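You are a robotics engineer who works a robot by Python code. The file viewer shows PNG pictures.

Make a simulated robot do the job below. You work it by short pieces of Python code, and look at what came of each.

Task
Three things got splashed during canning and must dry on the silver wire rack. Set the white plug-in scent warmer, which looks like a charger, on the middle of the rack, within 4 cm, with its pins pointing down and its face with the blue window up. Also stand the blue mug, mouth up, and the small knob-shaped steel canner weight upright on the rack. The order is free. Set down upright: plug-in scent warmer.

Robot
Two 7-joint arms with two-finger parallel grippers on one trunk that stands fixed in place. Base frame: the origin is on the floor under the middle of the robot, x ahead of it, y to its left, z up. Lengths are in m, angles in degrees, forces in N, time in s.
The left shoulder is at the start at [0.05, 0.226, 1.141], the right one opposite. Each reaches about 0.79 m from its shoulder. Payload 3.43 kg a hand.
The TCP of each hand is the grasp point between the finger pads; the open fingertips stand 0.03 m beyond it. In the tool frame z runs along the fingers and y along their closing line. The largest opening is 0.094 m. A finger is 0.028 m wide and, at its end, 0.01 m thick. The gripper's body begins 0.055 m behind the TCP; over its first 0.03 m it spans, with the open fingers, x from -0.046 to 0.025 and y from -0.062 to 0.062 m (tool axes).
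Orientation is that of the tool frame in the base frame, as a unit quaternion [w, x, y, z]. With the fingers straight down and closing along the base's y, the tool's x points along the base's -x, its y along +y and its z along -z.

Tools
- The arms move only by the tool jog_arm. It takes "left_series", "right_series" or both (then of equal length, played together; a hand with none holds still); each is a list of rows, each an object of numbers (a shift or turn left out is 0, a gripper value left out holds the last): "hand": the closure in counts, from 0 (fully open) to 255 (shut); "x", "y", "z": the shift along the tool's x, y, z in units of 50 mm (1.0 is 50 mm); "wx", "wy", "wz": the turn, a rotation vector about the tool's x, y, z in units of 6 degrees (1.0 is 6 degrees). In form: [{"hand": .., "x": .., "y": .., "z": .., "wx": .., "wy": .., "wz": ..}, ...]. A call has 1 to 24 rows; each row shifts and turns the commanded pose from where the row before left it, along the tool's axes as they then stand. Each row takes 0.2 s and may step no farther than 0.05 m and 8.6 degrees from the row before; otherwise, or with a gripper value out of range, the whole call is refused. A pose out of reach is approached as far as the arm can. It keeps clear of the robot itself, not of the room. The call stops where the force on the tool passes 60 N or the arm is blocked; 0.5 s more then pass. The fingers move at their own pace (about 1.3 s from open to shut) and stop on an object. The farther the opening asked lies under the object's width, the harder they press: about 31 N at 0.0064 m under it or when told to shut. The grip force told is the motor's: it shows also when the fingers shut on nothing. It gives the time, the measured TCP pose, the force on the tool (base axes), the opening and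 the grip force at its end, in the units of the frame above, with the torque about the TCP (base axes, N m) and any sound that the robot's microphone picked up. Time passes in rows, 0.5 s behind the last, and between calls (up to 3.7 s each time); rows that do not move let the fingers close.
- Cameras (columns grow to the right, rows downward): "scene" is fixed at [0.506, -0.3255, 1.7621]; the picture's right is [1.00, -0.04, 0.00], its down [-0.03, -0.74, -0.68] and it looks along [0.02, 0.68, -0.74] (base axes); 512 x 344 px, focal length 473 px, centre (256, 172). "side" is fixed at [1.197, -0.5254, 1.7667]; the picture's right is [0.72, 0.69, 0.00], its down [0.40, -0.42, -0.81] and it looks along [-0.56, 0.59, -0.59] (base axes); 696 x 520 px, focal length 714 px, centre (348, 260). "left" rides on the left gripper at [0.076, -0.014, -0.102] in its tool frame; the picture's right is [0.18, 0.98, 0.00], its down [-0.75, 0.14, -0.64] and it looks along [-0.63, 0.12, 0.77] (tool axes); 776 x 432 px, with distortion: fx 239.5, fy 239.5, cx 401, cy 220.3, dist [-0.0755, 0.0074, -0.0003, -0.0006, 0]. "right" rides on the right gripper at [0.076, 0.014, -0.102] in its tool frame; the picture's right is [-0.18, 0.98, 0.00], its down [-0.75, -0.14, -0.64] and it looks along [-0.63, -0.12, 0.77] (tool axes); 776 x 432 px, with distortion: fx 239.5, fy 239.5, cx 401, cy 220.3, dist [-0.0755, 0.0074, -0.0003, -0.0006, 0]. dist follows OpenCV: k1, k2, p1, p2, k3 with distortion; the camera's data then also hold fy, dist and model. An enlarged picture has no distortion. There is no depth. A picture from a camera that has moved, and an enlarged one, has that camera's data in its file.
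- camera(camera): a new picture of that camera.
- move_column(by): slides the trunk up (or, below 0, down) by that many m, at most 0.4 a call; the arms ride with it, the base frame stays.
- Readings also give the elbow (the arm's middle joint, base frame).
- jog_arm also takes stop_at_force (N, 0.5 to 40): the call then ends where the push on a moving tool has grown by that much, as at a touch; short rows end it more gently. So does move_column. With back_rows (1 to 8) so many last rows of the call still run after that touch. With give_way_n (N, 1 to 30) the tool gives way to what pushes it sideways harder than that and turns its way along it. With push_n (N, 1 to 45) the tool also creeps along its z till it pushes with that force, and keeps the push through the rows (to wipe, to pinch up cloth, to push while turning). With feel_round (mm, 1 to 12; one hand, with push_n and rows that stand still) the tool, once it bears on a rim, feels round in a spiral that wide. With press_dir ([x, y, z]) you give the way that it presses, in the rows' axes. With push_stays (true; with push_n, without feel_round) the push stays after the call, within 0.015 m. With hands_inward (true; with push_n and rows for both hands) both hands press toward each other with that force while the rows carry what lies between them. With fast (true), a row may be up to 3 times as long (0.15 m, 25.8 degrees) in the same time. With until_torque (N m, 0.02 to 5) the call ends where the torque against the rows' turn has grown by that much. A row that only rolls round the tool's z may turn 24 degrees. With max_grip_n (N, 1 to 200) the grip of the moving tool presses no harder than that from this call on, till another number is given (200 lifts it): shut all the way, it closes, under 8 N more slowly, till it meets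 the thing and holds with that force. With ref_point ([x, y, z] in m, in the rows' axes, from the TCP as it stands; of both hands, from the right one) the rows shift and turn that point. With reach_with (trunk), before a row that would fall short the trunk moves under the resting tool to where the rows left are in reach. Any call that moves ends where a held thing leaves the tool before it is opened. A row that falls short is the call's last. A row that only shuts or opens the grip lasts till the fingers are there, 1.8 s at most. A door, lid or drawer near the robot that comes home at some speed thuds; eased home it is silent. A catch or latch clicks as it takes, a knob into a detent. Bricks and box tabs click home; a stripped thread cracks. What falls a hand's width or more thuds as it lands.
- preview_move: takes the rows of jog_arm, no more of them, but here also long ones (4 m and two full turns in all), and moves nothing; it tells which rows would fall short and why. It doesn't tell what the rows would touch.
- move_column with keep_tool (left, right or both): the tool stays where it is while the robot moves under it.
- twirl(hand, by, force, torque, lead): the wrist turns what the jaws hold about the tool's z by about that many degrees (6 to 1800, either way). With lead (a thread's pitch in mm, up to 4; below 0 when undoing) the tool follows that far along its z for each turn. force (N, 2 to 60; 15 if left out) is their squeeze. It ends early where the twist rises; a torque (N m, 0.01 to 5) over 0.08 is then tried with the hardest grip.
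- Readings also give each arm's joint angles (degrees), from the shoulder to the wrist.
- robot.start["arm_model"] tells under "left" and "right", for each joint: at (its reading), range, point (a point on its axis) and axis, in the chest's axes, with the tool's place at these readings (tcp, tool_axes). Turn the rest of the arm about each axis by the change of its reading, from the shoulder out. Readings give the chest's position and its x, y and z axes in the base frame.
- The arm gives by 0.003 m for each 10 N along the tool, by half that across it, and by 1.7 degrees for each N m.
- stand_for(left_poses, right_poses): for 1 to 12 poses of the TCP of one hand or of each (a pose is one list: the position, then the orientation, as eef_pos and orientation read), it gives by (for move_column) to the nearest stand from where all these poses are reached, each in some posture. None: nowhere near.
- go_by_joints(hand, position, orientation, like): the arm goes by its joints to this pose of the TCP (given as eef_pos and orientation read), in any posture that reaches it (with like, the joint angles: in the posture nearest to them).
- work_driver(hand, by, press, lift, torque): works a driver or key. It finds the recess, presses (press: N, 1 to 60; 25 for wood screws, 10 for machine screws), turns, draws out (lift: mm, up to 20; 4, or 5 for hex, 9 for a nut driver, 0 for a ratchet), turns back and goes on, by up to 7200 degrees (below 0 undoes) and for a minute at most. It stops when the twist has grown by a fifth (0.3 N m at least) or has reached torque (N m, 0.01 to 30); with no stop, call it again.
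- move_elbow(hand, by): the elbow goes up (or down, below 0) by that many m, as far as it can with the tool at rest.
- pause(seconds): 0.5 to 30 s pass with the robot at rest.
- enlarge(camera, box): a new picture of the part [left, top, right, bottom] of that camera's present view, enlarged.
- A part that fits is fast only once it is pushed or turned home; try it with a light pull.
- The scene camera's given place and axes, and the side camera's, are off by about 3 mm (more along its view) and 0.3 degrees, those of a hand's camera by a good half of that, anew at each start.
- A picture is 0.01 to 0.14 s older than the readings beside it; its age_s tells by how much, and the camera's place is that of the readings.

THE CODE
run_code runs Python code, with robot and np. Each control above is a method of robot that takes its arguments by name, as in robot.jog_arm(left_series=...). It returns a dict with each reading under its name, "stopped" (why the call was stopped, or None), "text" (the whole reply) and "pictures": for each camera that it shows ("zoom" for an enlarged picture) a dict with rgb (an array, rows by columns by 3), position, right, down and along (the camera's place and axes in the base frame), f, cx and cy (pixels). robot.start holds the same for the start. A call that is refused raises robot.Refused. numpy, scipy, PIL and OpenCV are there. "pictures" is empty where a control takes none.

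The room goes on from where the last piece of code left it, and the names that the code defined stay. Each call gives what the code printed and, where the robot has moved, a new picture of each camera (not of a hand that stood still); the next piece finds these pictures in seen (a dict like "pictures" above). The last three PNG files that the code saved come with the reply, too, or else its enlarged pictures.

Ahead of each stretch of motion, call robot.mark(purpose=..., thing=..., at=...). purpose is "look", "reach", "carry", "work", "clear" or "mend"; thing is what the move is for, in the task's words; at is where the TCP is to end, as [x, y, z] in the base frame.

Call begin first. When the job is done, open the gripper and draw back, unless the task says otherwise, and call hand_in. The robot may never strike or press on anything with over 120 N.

Request:
begin()

```text
The code runs in /workdir/runs/start0.
time: 0.0
left_eef_pos: [0.2661, 0.3121, 1.1993]
left_orientation: [0.0, -0.002, 1.0, 0.0]
left_wrist_force: [0.2, 0.4, -0.2]
left_torque: [-0.01, 0.0, -0.03]
left_gripper_width: 0.094
left_finger_force: 0.0
left_joint angles: [9.4, 120.6, 28.3, 118.6, -43.7, 103.8, -140.0]
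left_elbow: [0.0397, 0.4828, 1.308]
right_eef_pos: [0.3472, 0.0133, 1.2209]
right_orientation: [0.0, 0.0, 1.0, 0.0]
right_wrist_force: [-0.5, -0.3, 0.7]
right_torque: [0.01, -0.05, 0.03]
right_gripper_width: 0.0942
right_finger_force: 0.0
right_joint angles: [119.7, 9.5, -73.8, 85.7, -60.3, 110.9, -93.9]
right_elbow: [0.3085, -0.2576, 1.2952]
trunk travel left (down, up): [-0.169, 0.098]
chest position: [0.0011, -0.0007, 1.1416]
chest axes: [[1.0, 0.0004, 0.0], [-0.0004, 1.0, 0.0], [0.0, 0.0, 1.0]]
at 0 s; pictures: scene, right, left, side
```

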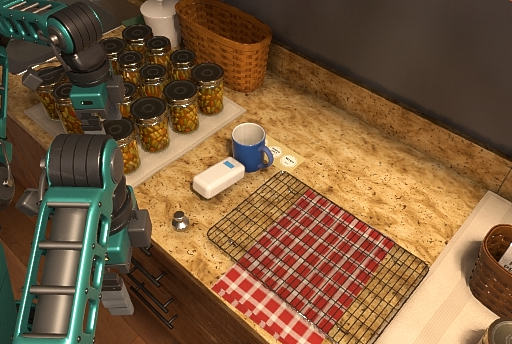

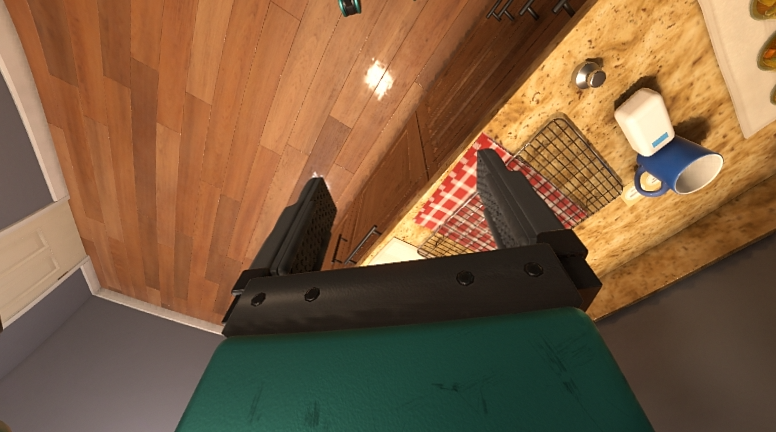

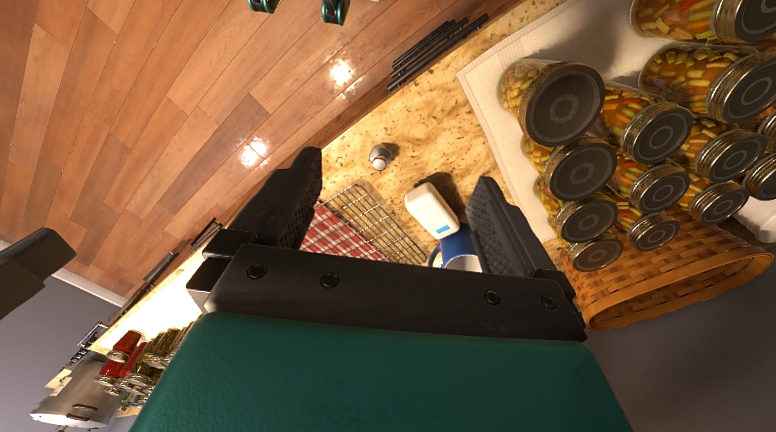

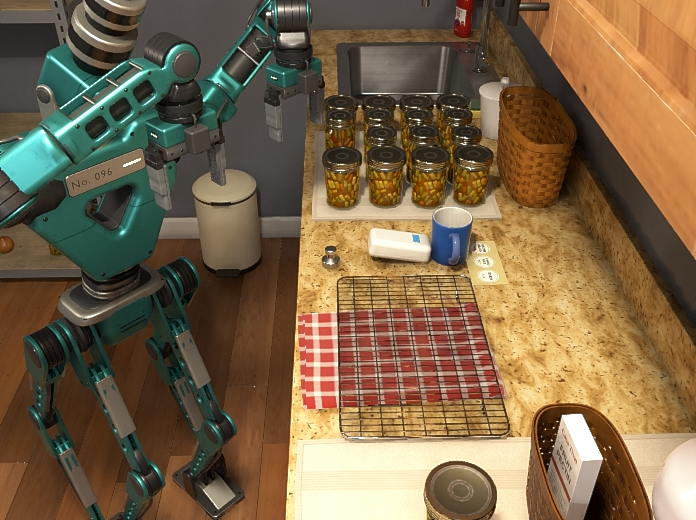

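```python
from PIL import Image
import cv2, json
P0 = robot.start['pictures']
for k,v in P0.items():
    print(k,{a:(b if a!='rgb' else b.shape) for a,b in v.items()})
print(robot.start.keys())
print(robot.start['arm_model'])
Z={}
def zoom(cam,box,name):
    r=robot.enlarge(camera=cam,box=box)
    p=r['pictures']['zoom']; Z[name]=p
    Image.fromarray(p['rgb']).save(name+'.png')
    print(name,{a:(b if a!='rgb' else b.shape) for a,b in p.items()})
    return p
zoom('scene',[160,110,300,240],'sc1')
zoom('side',[310,190,490,300],'sd1')
zoom('right',[560,40,740,220],'r1')
```

```text
scene {'position': array([ 0.506 , -0.3255,  1.7621]), 'right': array([ 0.9994, -0.0351,  0.    ]), 'down': array([-0.0258, -0.7351, -0.6775]), 'along': array([ 0.0238,  0.6771, -0.7356]), 'f': 472.6, 'cx': 256.0, 'cy': 172.0, 'age_s': 0.114, 'rgb': (344, 512, 3)}
right {'position': array([0.2707, 0.027 , 1.3216]), 'right': array([0.1851, 0.9828, 0.0016]), 'down': array([ 0.753 , -0.1429,  0.6424]), 'along': array([ 0.6315, -0.1176, -0.7664]), 'f': 239.5, 'cx': 401.0, 'cy': 220.3, 'fy': 239.5, 'dist': array([-0.0755,  0.0074, -0.0003, -0.0006,  0.    ]), 'model': 'radial', 'age_s': 0.1, 'rgb': (432, 776, 3)}
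left {'position': array([0.1898, 0.2977, 1.3028]), 'right': array([-1.84e-01,  9.83e-01, -5.00e-04]), 'down': array([0.7535, 0.1413, 0.6421]), 'along': array([ 0.6312,  0.1177, -0.7666]), 'f': 239.5, 'cx': 401.0, 'cy': 220.3, 'fy': 239.5, 'dist': array([-0.0755,  0.0074, -0.0003, -0.0006,  0.    ]), 'model': 'radial', 'age_s': 0.109, 'rgb': (432, 776, 3)}
side {'position': array([ 1.197 , -0.5254,  1.7667]), 'right': array([0.7245, 0.6893, 0.    ]), 'down': array([ 0.4039, -0.4245, -0.8104]), 'along': array([-0.5586,  0.5871, -0.5859]), 'f': 714.3, 'cx': 348.0, 'cy': 260.0, 'age_s': 0.129, 'rgb': (520, 696, 3)}
dict_keys(['stopped', 'text', 'time', 'left_eef_pos', 'left_orientation', 'left_wrist_force', 'left_torque', 'left_gripper_width', 'left_finger_force', 'left_joint angles', 'left_elbow', 'right_eef_pos', 'right_orientation', 'right_wrist_force', 'right_torque', 'right_gripper_width', 'right_finger_force', 'right_joint angles', 'right_elbow', 'trunk travel left (down, up)', 'chest position', 'chest axes', 'pictures', 'arm_model'])
{'left': {'at': [9.36, 120.56, 28.3, 118.6, -43.72, 103.83, -139.97], 'range': [[-66.0, 170.0], [-23.0, 147.0], [-147.0, 147.0], [2.0, 144.0], [-164.0, 164.0], [-115.0, 115.0], [-172.0, 172.0]], 'point': [[0.05, 0.1612, 0.0], [0.05, 0.2256, 0.0], [0.0425, 0.3041, 0.0457], [0.0409, 0.4824, 0.1633], [0.1172, 0.4365, 0.1999], [0.2659, 0.3118, 0.2477], [0.2659, 0.3118, 0.1927]], 'axis': [[0.0, -1.0, 0.0], [0.9867, 0.0, 0.1627], [0.0827, -0.8611, -0.5016], [0.5911, 0.4476, -0.671], [-0.744, 0.6239, -0.2393], [0.6425, 0.7663, 0.0], [-0.0002, 0.0001, 1.0]], 'slides': [False, False, False, False, False, False, False], 'tcp': [0.2659, 0.3118, 0.0577], 'tool_axes': [[-1.0, -0.0008, -0.0002], [-0.0008, 1.0, -0.0001], [0.0002, -0.0001, -1.0]]}, 'right':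 {'at': [119.65, 9.52, -73.77, 85.67, -60.35, 110.86, -93.93], 'range': [[-66.0, 170.0], [-23.0, 147.0], [-147.0, 147.0], [2.0, 144.0], [-164.0, 164.0], [-115.0, 115.0], [-172.0, 172.0]], 'point': [[0.05, -0.1612, 0.0], [0.05, -0.2256, 0.0], [0.1281, -0.2407, 0.0445], [0.3104, -0.2569, 0.1547], [0.3335, -0.174, 0.1975], [0.3464, 0.0123, 0.269], [0.3465, 0.0123, 0.214]], 'axis': [[0.0, -1.0, 0.0], [0.4947, 0.0, -0.869], [0.8571, -0.1655, 0.4879], [-0.5152, -0.2756, 0.8115], [0.0645, 0.9317, 0.3574], [-0.9976, 0.0692, -0.0002], [0.0003, 0.0014, -1.0]], 'slides': [False, False, False, False, False, False, False], 'tcp': [0.3465, 0.0125, 0.079], 'tool_axes': [[-1.0, 0.0006, -0.0003], [0.0006, 1.0, 0.0014], [0.0003, 0.0014, -1.0]]}}
sc1 {'position': array([ 0.506 , -0.3255,  1.7621]), 'right': array([ 0.9994, -0.0351,  0.    ]), 'down': array([-0.0258, -0.7351, -0.6775]), 'along': array([ 0.0238,  0.6771, -0.7356]), 'f': 1250.5, 'cx': 324.8, 'cy': 164.1, 'age_s': 0.114, 'rgb': (344, 512, 3)}
sd1 {'position': array([ 1.197 , -0.5254,  1.7667]), 'right': array([0.7245, 0.6893, 0.    ]), 'down': array([ 0.4039, -0.4245, -0.8104]), 'along': array([-0.5586,  0.5871, -0.5859]), 'f': 2762.1, 'cx': 146.9, 'cy': 318.0, 'age_s': 0.129, 'rgb': (520, 696, 3)}
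r1 {'position': array([0.2707, 0.027 , 1.3216]), 'right': array([0.1851, 0.9828, 0.0016]), 'down': array([ 0.753 , -0.1429,  0.6424]), 'along': array([ 0.6315, -0.1176, -0.7664]), 'f': 474.3, 'cx': -186.8, 'cy': 436.2, 'age_s': 0.1, 'rgb': (436, 776, 3)}
at 0 s; pictures: sc1.png, sd1.png, r1.png
```

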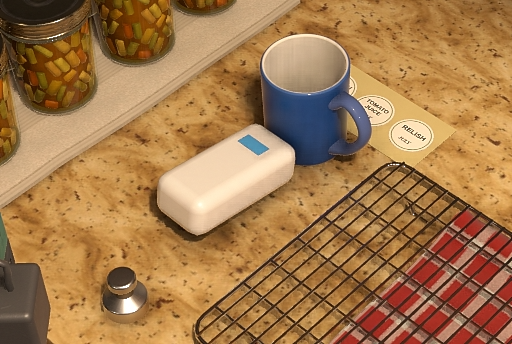

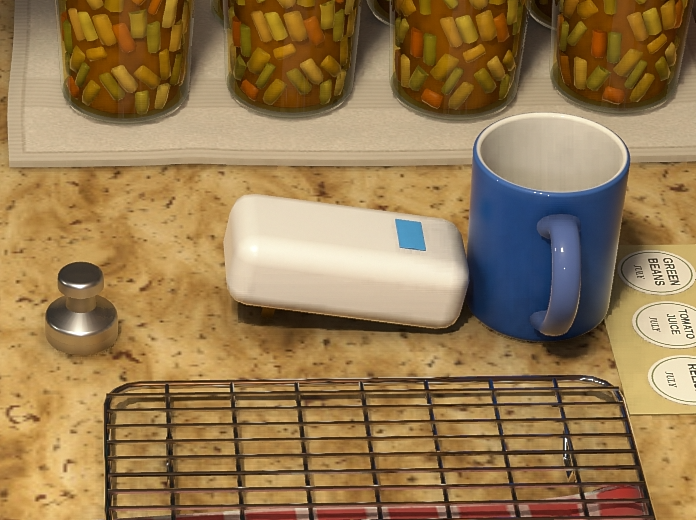

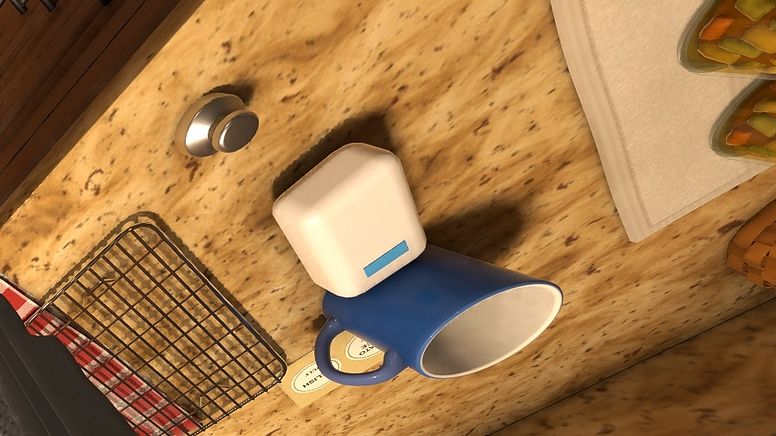

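```python
zoom('side',[355,210,445,278],'sd2')
zoom('side',[320,260,530,450],'sd3')
zoom('left',[350,130,490,270],'l1')
```

```text
sd2 {'position': array([ 1.197 , -0.5254,  1.7667]), 'right': array([0.7245, 0.6893, 0.    ]), 'down': array([ 0.4039, -0.4245, -0.8104]), 'along': array([-0.5586,  0.5871, -0.5859]), 'f': 5462.6, 'cx': -49.6, 'cy': 382.4, 'age_s': 0.129, 'rgb': (520, 696, 3)}
sd3 {'position': array([ 1.197 , -0.5254,  1.7667]), 'right': array([0.7245, 0.6893, 0.    ]), 'down': array([ 0.4039, -0.4245, -0.8104]), 'along': array([-0.5586,  0.5871, -0.5859]), 'f': 1955.0, 'cx': 137.3, 'cy': 0.0, 'age_s': 0.129, 'rgb': (520, 696, 3)}
l1 {'position': array([0.1898, 0.2977, 1.3028]), 'right': array([-1.84e-01,  9.83e-01, -5.00e-04]), 'down': array([0.7535, 0.1413, 0.6421]), 'along': array([ 0.6312,  0.1177, -0.7666]), 'f': 731.7, 'cx': 327.8, 'cy': 281.8, 'age_s': 0.109, 'rgb': (436, 776, 3)}
at 0 s; pictures: sd2.png, sd3.png, l1.png
```

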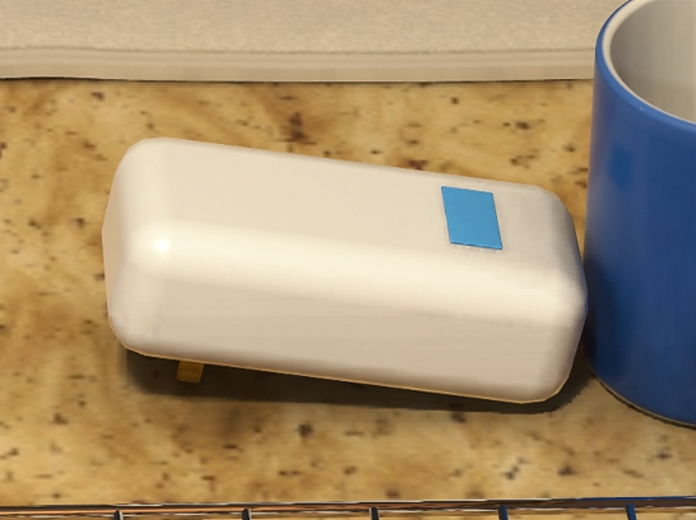

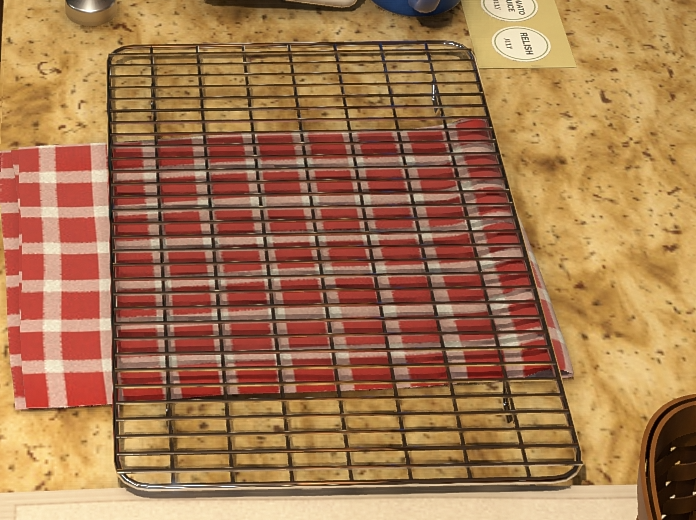

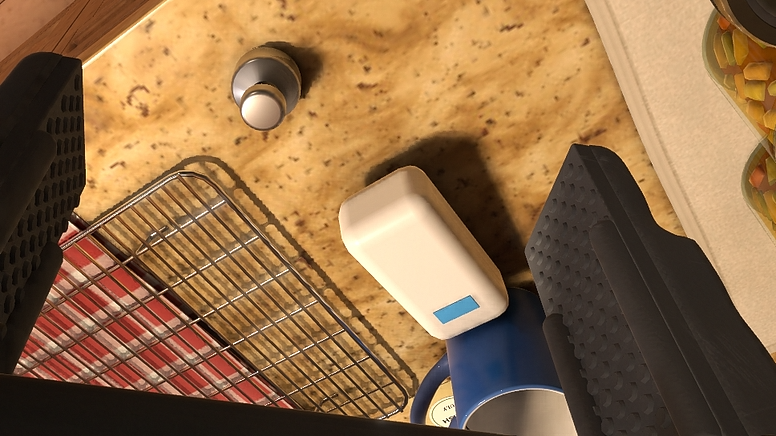

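```python
zoom('scene',[180,145,265,205],'sc2')
zoom('scene',[195,160,445,344],'sc3')
zoom('side',[305,235,365,280],'sd4')
```

```text
sc2 {'position': array([ 0.506 , -0.3255,  1.7621]), 'right': array([ 0.9994, -0.0351,  0.    ]), 'down': array([-0.0258, -0.7351, -0.6775]), 'along': array([ 0.0238,  0.6771, -0.7356]), 'f': 2709.4, 'cx': 448.1, 'cy': 154.8, 'age_s': 0.114, 'rgb': (344, 512, 3)}
sc3 {'position': array([ 0.506 , -0.3255,  1.7621]), 'right': array([ 0.9994, -0.0351,  0.    ]), 'down': array([-0.0258, -0.7351, -0.6775]), 'along': array([ 0.0238,  0.6771, -0.7356]), 'f': 883.5, 'cx': 136.3, 'cy': 22.4, 'age_s': 0.114, 'rgb': (344, 512, 3)}
sd4 {'position': array([ 1.197 , -0.5254,  1.7667]), 'right': array([0.7245, 0.6893, 0.    ]), 'down': array([ 0.4039, -0.4245, -0.8104]), 'along': array([-0.5586,  0.5871, -0.5859]), 'f': 8254.6, 'cx': 498.2, 'cy': 288.9, 'age_s': 0.129, 'rgb': (520, 696, 3)}
at 0 s; pictures: sc2.png, sc3.png, sd4.png
```

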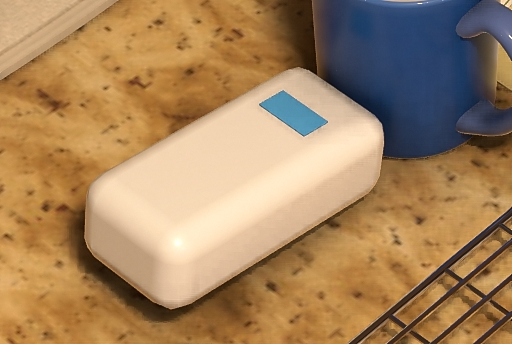

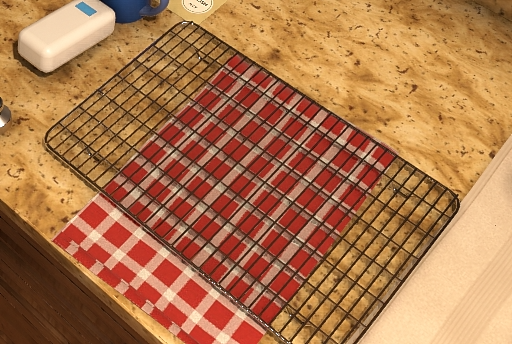

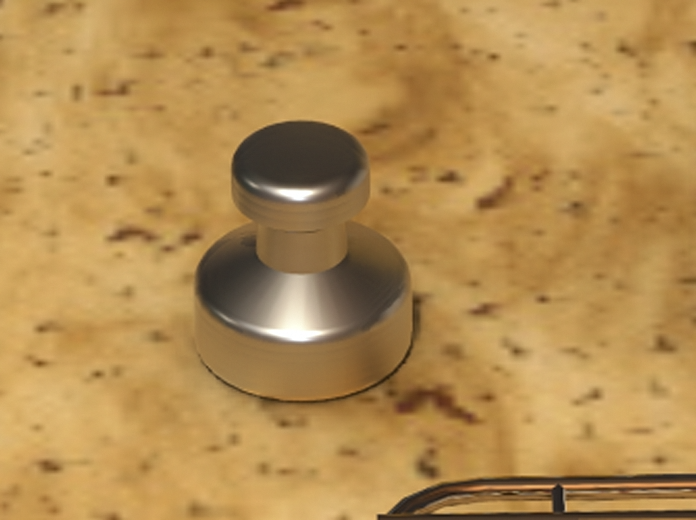

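```python
def ray(p,uv):
    u,v=uv
    if 'dist' in p:
        K=np.array([[p['f'],0,p['cx']],[0,p['fy'],p['cy']],[0,0,1]])
        x,y=cv2.undistortPoints(np.array([[[u,v]]],float),K,np.array(p['dist']))[0,0]
    else:
        x=(u-p['cx'])/p['f']; y=(v-p['cy'])/p['f']
    d=p['along']+x*p['right']+y*p['down']
    return np.array(p['position']),d/np.linalg.norm(d)
def proj(p,X):
    X=np.atleast_2d(X)-p['position']
    z=X@p['along']; x=X@p['right']/z; y=X@p['down']/z
    if 'dist' in p:
        k1,k2,p1,p2,k3=p['dist']; r2=x*x+y*y; s=1+k1*r2+k2*r2**2+k3*r2**3
        x,y=x*s+2*p1*x*y+p2*(r2+2*x*x), y*s+p1*(r2+2*y*y)+2*p2*x*y
    return np.stack([p['cx']+p['f']*x,p['cy']+p['f']*y],1)
def tri(obs,pr=True):
    A=np.zeros((3,3));b=np.zeros(3);R=[]
    for n,uv in obs:
        o,d=ray(Z[n] if isinstance(n,str) else n,uv);M=np.eye(3)-np.outer(d,d);A+=M;b+=M@o;R.append((o,M))
    X=np.linalg.solve(A,b)
    if pr: print(X.round(4),[round(1000*np.linalg.norm(M@(X-o)),1) for o,M in R])
    return X
def onz(n,uv,z):
    o,d=ray(Z[n] if isinstance(n,str) else n,uv);return o+d*(z-o[2])/d[2]
WA=tri([('sd2',(442,187)),('sc2',(260,105)),('l1',(470,295)),('r1',(406,240))])
WB=tri([('sd2',(493,193)),('sc2',(283,91)),('l1',(479,306)),('r1',(410,251))])
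WC=tri([('sd2',(502,249)),('sc2',(328,121)),('l1',(442,325)),('r1',(366,279))])
WD=tri([('sd2',(450,243)),('sc2',(304,136)),('l1',(433,313)),('r1',(363,268))])
print('weight top')
KT=tri([('sd4',(300,157)),('sc1',(121,276)),('l1',(261,110)),('r1',(238,131))])
print('mug rim centre')
MT=tri([('sd1',(552,151)),('sc1',(305,63)),('r1',(491,330))])
for n,uv in [('sd1',(474,150)),('sd1',(630,155)),('sd1',(552,113)),('sd1',(552,192)),('sc1',(261,63)),('sc1',(350,63))]:
    print(onz(n,uv,MT[2]).round(4))
print('label corner')
tri([('sd3',(576,67)),('sc1',(456,131))])
print('mat corner')
tri([('sd1',(9,166)),(P0['left'],(457,74))])
tri([(P0['side'],(501,218)),('r1',(634,243)),(P0['scene'],(247,110))])
```

```text
[0.461  0.4362 0.9636] [np.float64(2.9), np.float64(5.3), np.float64(2.0), np.float64(2.6)]
[0.4707 0.4455 0.9619] [np.float64(3.1), np.float64(5.7), np.float64(1.6), np.float64(3.0)]
[0.4892 0.4265 0.9622] [np.float64(3.2), np.float64(6.3), np.float64(2.5), np.float64(3.7)]
[0.4789 0.4177 0.9635] [np.float64(3.1), np.float64(5.6), np.float64(2.6), np.float64(3.1)]
weight top
[0.3672 0.2959 0.9544] [np.float64(2.9), np.float64(5.5), np.float64(1.3), np.float64(2.4)]
mug rim centre
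[0.5206 0.4862 1.0078] [np.float64(2.0), np.float64(4.8), np.float64(3.2)]
[0.4936 0.4569 1.0078]
[0.5542 0.5081 1.0078]
[0.5007 0.5135 1.0078]
[0.5461 0.4529 1.0078]
[0.4782 0.4926 1.0078]
[0.557  0.4898 1.0078]
label corner
[0.6598 0.4991 0.905 ] [np.float64(2.2), np.float64(2.2)]
mat corner
[0.2254 0.3844 0.9138] [np.float64(2.0), np.float64(2.0)]
[0.5212 0.6754 0.9193] [np.float64(3.1), np.float64(4.3), np.float64(6.9)]
at 0 s; pictures: none, as the robot has not moved
```

```python
def hires(cam,box,scale,tile=None):
    base=robot.camera(camera=cam)['pictures'][cam]
    H,W=base['rgb'].shape[:2]
    tw,th=W/scale,H/scale
    nx=int(np.ceil((box[2]-box[0])/(tw*0.9))); ny=int(np.ceil((box[3]-box[1])/(th*0.9)))
    xs=np.linspace(box[0],max(box[0],box[2]-tw),max(nx,1)); ys=np.linspace(box[1],max(box[1],box[3]-th),max(ny,1))
    tiles=[]
    for x in xs:
        for y in ys:
            b=[int(round(x)),int(round(y)),min(W,int(round(x+tw))),min(H,int(round(y+th)))]
            tiles.append(robot.enlarge(camera=cam,box=b)['pictures']['zoom'])
    f=base['f']*scale
    ex=[((0-t['cx'])/t['f'],(0-t['cy'])/t['f'],(t['rgb'].shape[1]-t['cx'])/t['f'],(t['rgb'].shape[0]-t['cy'])/t['f']) for t in tiles]
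    ex=np.array(ex); x0,y0=ex[:,0].min(),ex[:,1].min(); x1,y1=ex[:,2].max(),ex[:,3].max()
    cx,cy=-x0*f,-y0*f; w,h=int((x1-x0)*f),int((y1-y0)*f)
    acc=np.zeros((h,w,3),np.float32); wt=np.zeros((h,w),np.float32)
    for t in tiles:
        s=f/t['f']
        # pixel index i covers [i,i+1): centre at i+0.5
        M=np.array([[s,0,cx-s*t['cx']+0.5*s-0.5],[0,s,cy-s*t['cy']+0.5*s-0.5]])
        hh,ww=t['rgb'].shape[:2]
        m=np.minimum.outer(np.minimum(np.arange(hh),np.arange(hh)[::-1]),np.minimum(np.arange(ww),np.arange(ww)[::-1])).astype(np.float32)
        mm=cv2.warpAffine(m,M,(w,h)); acc+=cv2.warpAffine(t['rgb'].astype(np.float32),M,(w,h),flags=cv2.INTER_CUBIC)*mm[...,None]; wt+=mm
    rgb=np.clip(acc/np.maximum(wt,1e-6)[...,None],0,255).astype(np.uint8)
    t=tiles[0]
    print(cam,len(tiles),rgb.shape)
    return dict(rgb=rgb,position=t['position'],right=t['right'],down=t['down'],along=t['along'],f=f,cx=cx,cy=cy)
import time; t0=time.time()
HR={}
HR['side']=hires('side',[290,190,600,450],5)
HR['scene']=hires('scene',[140,100,450,344],5)
HR['left']=hires('left',[300,70,500,270],5)
HR['right']=hires('right',[470,20,740,250],4)
print(time.time()-t0)
def ortho(p,z,o,ex,ey,w,h,res):
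    # picture right = ex, picture down = ey
    I,J=np.meshgrid(np.arange(int(w/res)),np.arange(int(h/res)))
    X=np.array([o[0],o[1],z])+I.reshape(-1,1)*res*np.array([*ex[:2],0])+J.reshape(-1,1)*res*np.array([*ey[:2],0])
    uv=(proj(p,X)-0.5).reshape(*I.shape,2).astype(np.float32)
    return cv2.remap(p['rgb'],uv[...,0],uv[...,1],cv2.INTER_CUBIC)
O={k:ortho(HR[k],0.912,(0.22,0.68),(1,0),(0,-1),0.75,0.68,0.0005) for k in HR}
im=np.vstack([np.hstack([O['side'],O['scene']]),np.hstack([O['left'],O['right']])])
Image.fromarray(im).resize((1500,1360)).save('o.png')
```

```text
side 9 (1302, 1550, 3)
scene 16 (1220, 1553, 3)
left 6 (1040, 1060, 3)
right 6 (1155, 1413, 3)
54.69569540023804
at 0 s; pictures: o.png
```

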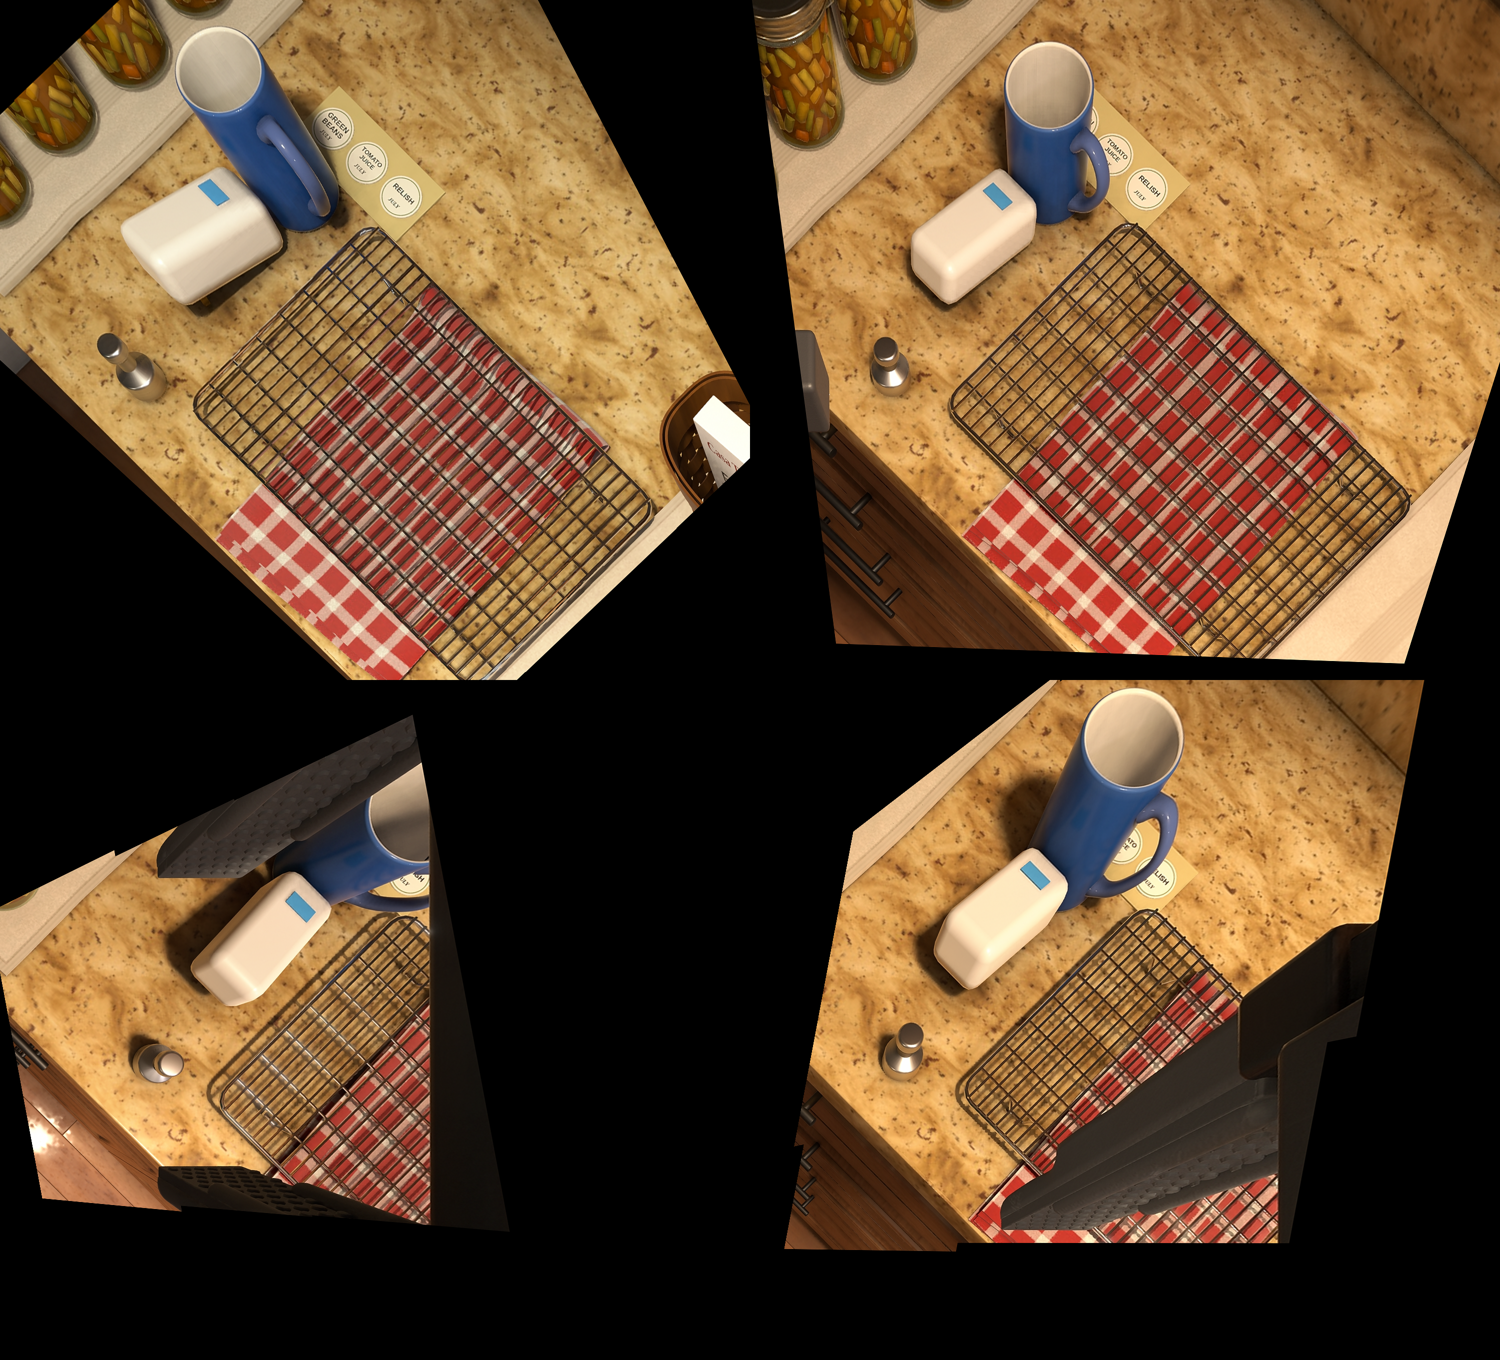

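```python
from scipy.optimize import least_squares
from scipy.spatial.transform import Rotation as Rot
def gray(a):
    g=cv2.cvtColor(a,cv2.COLOR_RGB2GRAY).astype(np.float32)
    return cv2.GaussianBlur(g,(0,0),1.0)-cv2.GaussianBlur(g,(0,0),8)
def cmask(a):
    h=cv2.cvtColor(cv2.GaussianBlur(a,(0,0),3),cv2.COLOR_RGB2HSV)
    return ((h[...,0]>10)&(h[...,0]<26)&(h[...,1]>95)&(h[...,2]>70))
def match(Oa,Ob,mask,hs=28,sr=36,step=40,th=0.75):
    ga,gb=gray(Oa),gray(Ob); out=[]
    H,W=ga.shape
    for j in range(hs+sr,H-hs-sr,step):
        for i in range(hs+sr,W-hs-sr,step):
            if mask[j-hs:j+hs+1,i-hs:i+hs+1].mean()<0.995: continue
            r=cv2.matchTemplate(gb[j-hs-sr:j+hs+sr+1,i-hs-sr:i+hs+sr+1],ga[j-hs:j+hs+1,i-hs:i+hs+1],cv2.TM_CCOEFF_NORMED)
            _,m,_,(x,y)=cv2.minMaxLoc(r)
            if m<th or x in(0,2*sr) or y in (0,2*sr): continue
            dx=0.5*(r[y,x-1]-r[y,x+1])/(r[y,x-1]-2*r[y,x]+r[y,x+1]); dy=0.5*(r[y-1,x]-r[y+1,x])/(r[y-1,x]-2*r[y,x]+r[y+1,x])
            out.append((i,j,i+x+dx-sr,j+y+dy-sr))
    return np.array(out)
good=np.zeros(O['side'].shape[:2],np.uint8)
cv2.fillPoly(good,[2*np.array([(10,320),(310,15),(560,15),(740,200),(740,350),(660,440),(400,190),(330,210),(175,400),(255,480),(205,510)])],1)
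names=['side','scene','left','right']; M={}
for a in range(4):
    for b in range(a+1,4):
        A,B=names[a],names[b]
        m=match(O[A],O[B],(good>0)&cmask(O[A])&cmask(O[B]))
        if len(m)==0: continue
        toX=lambda ij: np.c_[0.22+ij[:,0]*0.0005,0.68-ij[:,1]*0.0005,np.full(len(ij),0.912)]
        M[A,B]=(proj(HR[A],toX(m[:,:2])),proj(HR[B],toX(m[:,2:])))
        print(A,B,len(m),np.median(m[:,2:]-m[:,:2],0)*0.5,(m[:,2:]-m[:,:2]).std(0)*0.5)
def adj(p,d):
    R=Rot.from_rotvec(d[3:6]).as_matrix(); q=dict(p)
    q['position']=np.array(p['position'])+d[:3]
    for k in('right','down','along'): q[k]=R@p[k]
    return q
def rays(p,uv):
    uv=np.atleast_2d(uv)
    d=p['along']+((uv[:,0]-p['cx'])/p['f'])[:,None]*p['right']+((uv[:,1]-p['cy'])/p['f'])[:,None]*p['down']
    return d
def onzs(p,uv,z):
    d=rays(p,uv); return p['position']+d*((z-p['position'][2])/d[:,2])[:,None]
camof={'sd':'side','sc':'scene','l1':'left','r1':'right'}
PTS=[[('sd2',(442,187)),('sc2',(260,105)),('l1',(470,295)),('r1',(406,240))],
[('sd2',(493,193)),('sc2',(283,91)),('l1',(479,306)),('r1',(410,251))],
[('sd2',(502,249)),('sc2',(328,121)),('l1',(442,325)),('r1',(366,279))],
[('sd2',(450,243)),('sc2',(304,136)),('l1',(433,313)),('r1',(363,268))]]
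def res(x):
    C={n:adj(HR[n],x[6*i:6*i+6]) for i,n in enumerate(names)}; z=x[24]; r=[]
    for (A,B),(ua,ub) in M.items():
        r.append(((onzs(C[A],ua,z)-onzs(C[B],ub,z))[:,:2]/0.0003).ravel())
    for obs in PTS:
        ob=[(adj(Z[n],x[6*names.index(camof[n[:2]]):][:6]),uv) for n,uv in obs]
        X=tri(ob,False)
        for p,uv in ob:
            o,d=ray(p,uv); r.append(np.cross(X-o,d)/0.0005)
    for i,n in enumerate(names):
        s=1 if i<2 else 0.55
        r.append(x[6*i:6*i+3]/(0.0025*s)); r.append(x[6*i+3:6*i+6]/(np.radians(0.25)*s))
    return np.concatenate(r)
x0=np.zeros(25);x0[24]=0.912
sol=least_squares(res,x0,loss='soft_l1',f_scale=2,x_scale=0.001)
xs=sol.x; print(xs[24],np.sqrt(np.mean(sol.fun**2)),np.median(abs(sol.fun)))
cov=np.linalg.inv(sol.jac.T@sol.jac); print('sd z',np.sqrt(cov[24,24]))
D={}
for i,n in enumerate(names):
    D[n]=xs[6*i:6*i+6]; print(n,(D[n][:3]*1000).round(1),np.degrees(D[n][3:]).round(2))
C={n:adj(HR[n],D[n]) for n in names}
ZC={k:adj(v,D[camof[k[:2]]]) for k,v in Z.items()}
def tric(obs): return tri([(ZC[n],uv) for n,uv in obs])
Wn=[tric(o) for o in PTS]
KT=tric([('sd4',(300,157)),('sc1',(121,276)),('l1',(261,110)),('r1',(238,131))])
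MT=tric([('sd1',(552,151)),('sc1',(305,63)),('r1',(491,330))])
```

```text
side scene 173 [-5.44628906 -8.88250732] [0.95357393 1.36942021]
side left 25 [ 2.20835876 -1.15756226] [0.66637293 0.74114767]
side right 100 [1.15878296 0.8038559 ] [0.54081859 0.61982158]
scene left 29 [8.83551025 4.37460327] [0.29720918 0.46229093]
scene right 118 [6.79695129 9.87135315] [1.22849658 2.4184163 ]
left right 31 [-0.0247345   0.61758423] [0.56468169 1.01183036]
0.9151108104238667 0.26359020851700926 0.10327347345286583
sd z 0.0017073561623890308
side [-0.2  1.3  2.3] [ 0.04 -0.06  0.04]
scene [ 0.8  0.5 -1.4] [-0.11 -0.12 -0.31]
left [ 1.   0.3 -3. ] [-0.01 -0.01 -0.11]
right [-1.2 -0.9  2.4] [ 0.04 -0.14  0.16]
[0.4626 0.4364 0.9635] [np.float64(0.1), np.float64(0.4), np.float64(0.3), np.float64(0.6)]
[0.4723 0.4457 0.9618] [np.float64(0.3), np.float64(0.3), np.float64(0.8), np.float64(0.9)]
[0.4909 0.4268 0.9621] [np.float64(0.1), np.float64(0.6), np.float64(0.1), np.float64(0.6)]
[0.4806 0.418  0.9634] [np.float64(0.0), np.float64(0.3), np.float64(0.3), np.float64(0.5)]
[0.3686 0.2964 0.9541] [np.float64(0.5), np.float64(1.3), np.float64(0.7), np.float64(1.1)]
[0.5228 0.486  1.009 ] [np.float64(0.6), np.float64(1.1), np.float64(0.7)]
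at 0 s; pictures: none, as the robot has not moved
```

```python
ZT=xs[24]
ang=np.radians(45.5); U=np.array([np.cos(ang),np.sin(ang),0]); V=np.array([np.sin(ang),-np.cos(ang),0])
c0=np.array([0.645,0.215,0])
def rackortho(p,z,res=0.0004,w=0.32,h=0.46):
    return ortho(p,z,c0-U*w/2-V*h/2,U,V,w,h,res)
def wire(a):
    g=a[...,0].astype(np.float32); return cv2.GaussianBlur(g,(0,0),1.0)-cv2.GaussianBlur(g,(0,0),5)
for z in np.arange(0.915,0.945,0.002):
    w={n:wire(rackortho(C[n],z))[60:330,90:710] for n in names}
    f=lambda a,b: round(float((w[a]*w[b]).sum()/np.sqrt((w[a]**2).sum()*(w[b]**2).sum())),2)
    print(round(z,3),f('side','scene'),f('side','right'),f('scene','right'),f('scene','left'))
Image.fromarray(np.hstack([rackortho(C[n],0.933) for n in ('side','scene')])).save('o.png')
Image.fromarray(np.hstack([rackortho(C[n],0.933)[:500] for n in ('left','right')])).save('o2.png')
```

```text
0.915 0.49 0.06 0.09 0.17
0.917 0.09 0.16 0.21 0.17
0.919 -0.1 -0.15 0.16 -0.23
0.921 -0.12 -0.05 0.01 0.21
0.923 -0.11 0.17 -0.14 -0.15
0.925 -0.05 -0.18 -0.21 -0.09
0.927 -0.04 0.11 -0.23 0.19
0.929 -0.06 -0.05 -0.02 -0.04
0.931 0.39 -0.06 0.45 -0.1
0.933 0.41 0.2 0.5 0.37
0.935 -0.35 -0.18 -0.07 -0.21
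0.937 -0.14 0.09 -0.42 0.15
0.939 -0.08 -0.05 -0.21 0.03
0.941 0.0 -0.09 0.06 -0.15
0.943 0.02 0.18 0.17 0.35
at 0 s; pictures: o.png, o2.png
```

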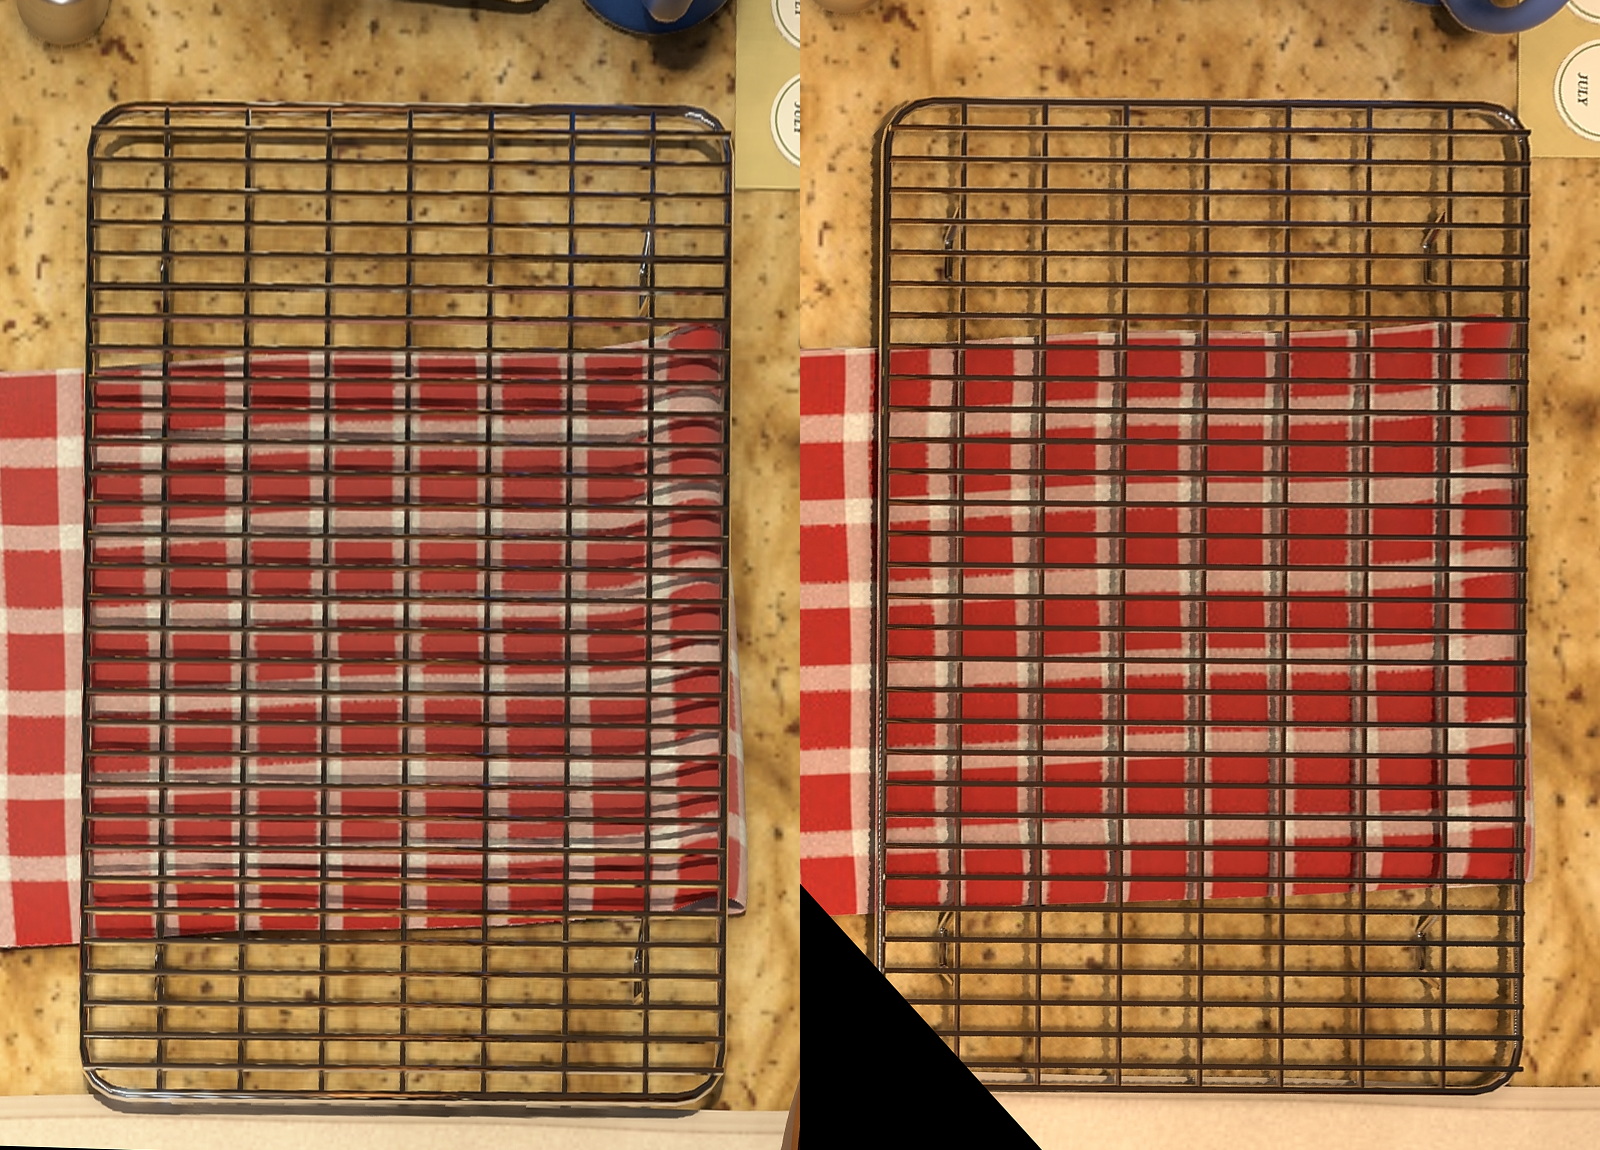

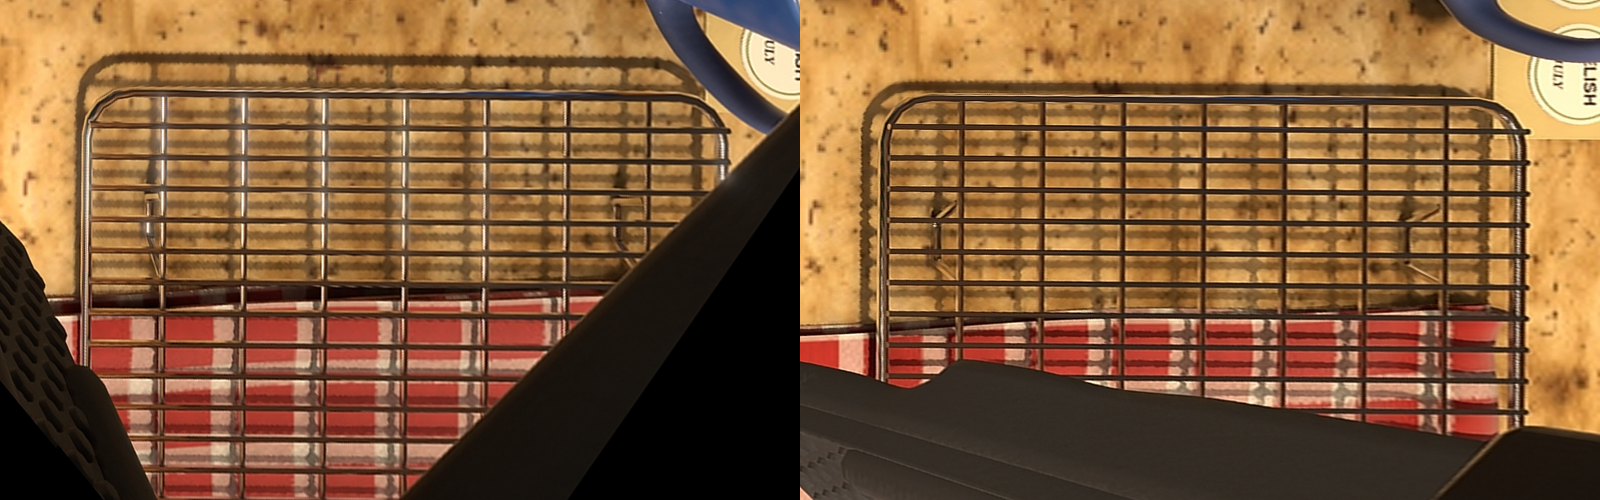

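```python
SIL={'sd2':[(102,232),(118,170),(128,148),(145,138),(170,138),(300,155),(440,173),(540,186),(562,199),(575,225),(586,300),(580,345),(572,378),(552,397),(525,402),(400,387),(250,368),(150,357),(125,347),(111,325)],
'sc2':[(85,240),(86,200),(92,182),(102,174),(200,117),(285,70),(300,68),(315,74),(372,113),(383,130),(382,175),(372,193),(280,248),(190,304),(175,308),(160,305),(125,280),(92,255)],
'l1':[(339,210),(345,201),(400,168),(412,166),(424,173),(465,224),(503,275),(509,298),(503,313),(447,339),(436,337),(390,293),(345,246),(340,232)],
'r1':[(273,205),(280,195),(340,148),(355,142),(388,150),(400,160),(426,238),(423,252),(358,295),(345,297),(325,290),(310,278),(275,220)]}
def boxR(x): return Rot.from_euler('ZYX',x[3:6]).as_matrix()
def raybox(o,d,c,R,h,r):
    t=(c-o)@d+np.linspace(-0.08,0.08,641)
    q=abs((o+t[:,None]*d-c)@R)-(h-r)
    return (np.linalg.norm(np.maximum(q,0),axis=1)+np.minimum(q.max(1),0)).min()-r
RS=[ray(ZC[n],uv) for n in SIL for uv in SIL[n]]
f=lambda x: np.array([raybox(o,d,x[:3],boxR(x),x[6:9],x[9]) for o,d in RS])*1000
s=least_squares(f,[0.452,0.408,0.945,0.78,0.15,0,0.055,0.025,0.02,0.01],x_scale=[.001]*3+[.02]*3+[.001]*4)
wb=s.x; print(wb[:3].round(4),np.degrees(wb[3:6]).round(1),(2*wb[6:9]).round(4),wb[9].round(4),s.fun.std())
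Rw=boxR(wb); cw=wb[:3]
print('lowest',cw[2]-abs(Rw[2])@(wb[6:9]-wb[9])-wb[9])
print('window local',[((w-cw)@Rw).round(4) for w in Wn])
for uv in [(177,380),(199,382)]:
    X=onz(ZC['sd2'],uv,ZT); print('pin tip local',((X-cw)@Rw).round(4))
# rack wires
from scipy.ndimage import gaussian_filter1d
for n in ('side','scene'):
    w=-wire(rackortho(C[n],0.933))
    best=None
    J,I=np.mgrid[110:1080,100:710]; uu=I*0.0004-0.16; vv=J*0.0004-0.23; ww=w[110:1080,100:710]
    from scipy.optimize import minimize
    g=lambda x:(ww*np.exp(2j*np.pi*(vv*np.cos(np.radians(x[0]))+uu*np.sin(np.radians(x[0])))/(x[1]/1000))).mean()
    m=minimize(lambda x:-abs(g(x)),[-0.4,12.55],method='Nelder-Mead',options=dict(initial_simplex=[[-0.4,12.55],[-0.2,12.55],[-0.4,12.6]])); print(n,m.x,'phase mm',np.angle(g(m.x))/2/np.pi*m.x[1])
    w=-wire(rackortho(C[n],0.931))
    for rows in ((130,300),(950,1070)):
        pr=w[rows[0]:rows[1]].mean(0)
        print([round((k-14+np.argmax(pr[k-14+(8 if n=='scene' else 0):k+14])+(8 if n=='scene' else 0))*0.4-160,1) for k in (163,244,325,406,487,568,649)])
# mug
for n,uv in [('sd1',(472,152)),('sd1',(631,157)),('sd1',(552,112)),('sd1',(552,194)),('sc1',(260,64)),('sc1',(351,64)),('sc1',(305,33)),('sc1',(305,94))]:
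    X=onz(ZC[n],uv,1.009); print(X.round(4),np.linalg.norm(X-MT).round(4))
im=[ortho(C[n],1.009,(0.42,0.58),(1,0),(0,-1),0.2,0.2,0.0004) for n in ('side','scene','right')]
for a in im:
    cv2.circle(a,(int((MT[0]-0.42)/0.0004),int((0.58-MT[1])/0.0004)),100,(0,255,0),1)
Image.fromarray(np.hstack(im)).save('o.png')
```

```text
[0.4531 0.4086 0.9462] [44.9  9.7  0.5] [0.1251 0.0586 0.0415] 0.0123 0.3288355407993294
lowest 0.9169690897557089
window local [array([0.0231, 0.0131, 0.0214]), array([0.0366, 0.0128, 0.022 ]), array([ 0.0364, -0.0136,  0.0225]), array([ 0.0229, -0.0126,  0.0214])]
pin tip local [-0.0377 -0.006  -0.0379]
pin tip local [-0.032  -0.007  -0.0369]
side [-0.67883463 12.41330647] phase mm -3.5887802377873066
[np.float64(-93.6), np.float64(-61.2), np.float64(-28.4), np.float64(4.0), np.float64(36.4), np.float64(68.8), np.float64(101.6)]
[np.float64(-96.4), np.float64(-63.6), np.float64(-31.2), np.float64(1.2), np.float64(34.0), np.float64(66.4), np.float64(98.8)]
scene [-0.45900656 12.44048623] phase mm -3.5150576649657426
[np.float64(-93.6), np.float64(-61.2), np.float64(-28.8), np.float64(4.0), np.float64(36.4), np.float64(68.8), np.float64(101.2)]
[np.float64(-96.0), np.float64(-63.6), np.float64(-31.2), np.float64(1.6), np.float64(34.0), np.float64(66.4), np.float64(98.8)]
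[0.493  0.4573 1.009 ] 0.0413
[0.5546 0.5097 1.009 ] 0.0397
[0.4991 0.5171 1.009 ] 0.0391
[0.5462 0.4541 1.009 ] 0.0396
[0.4842 0.4857 1.009 ] 0.0386
[0.5643 0.4826 1.009 ] 0.0416
[0.525  0.5252 1.009 ] 0.0393
[0.5227 0.4464 1.009 ] 0.0395
at 0 s; pictures: o.png
```

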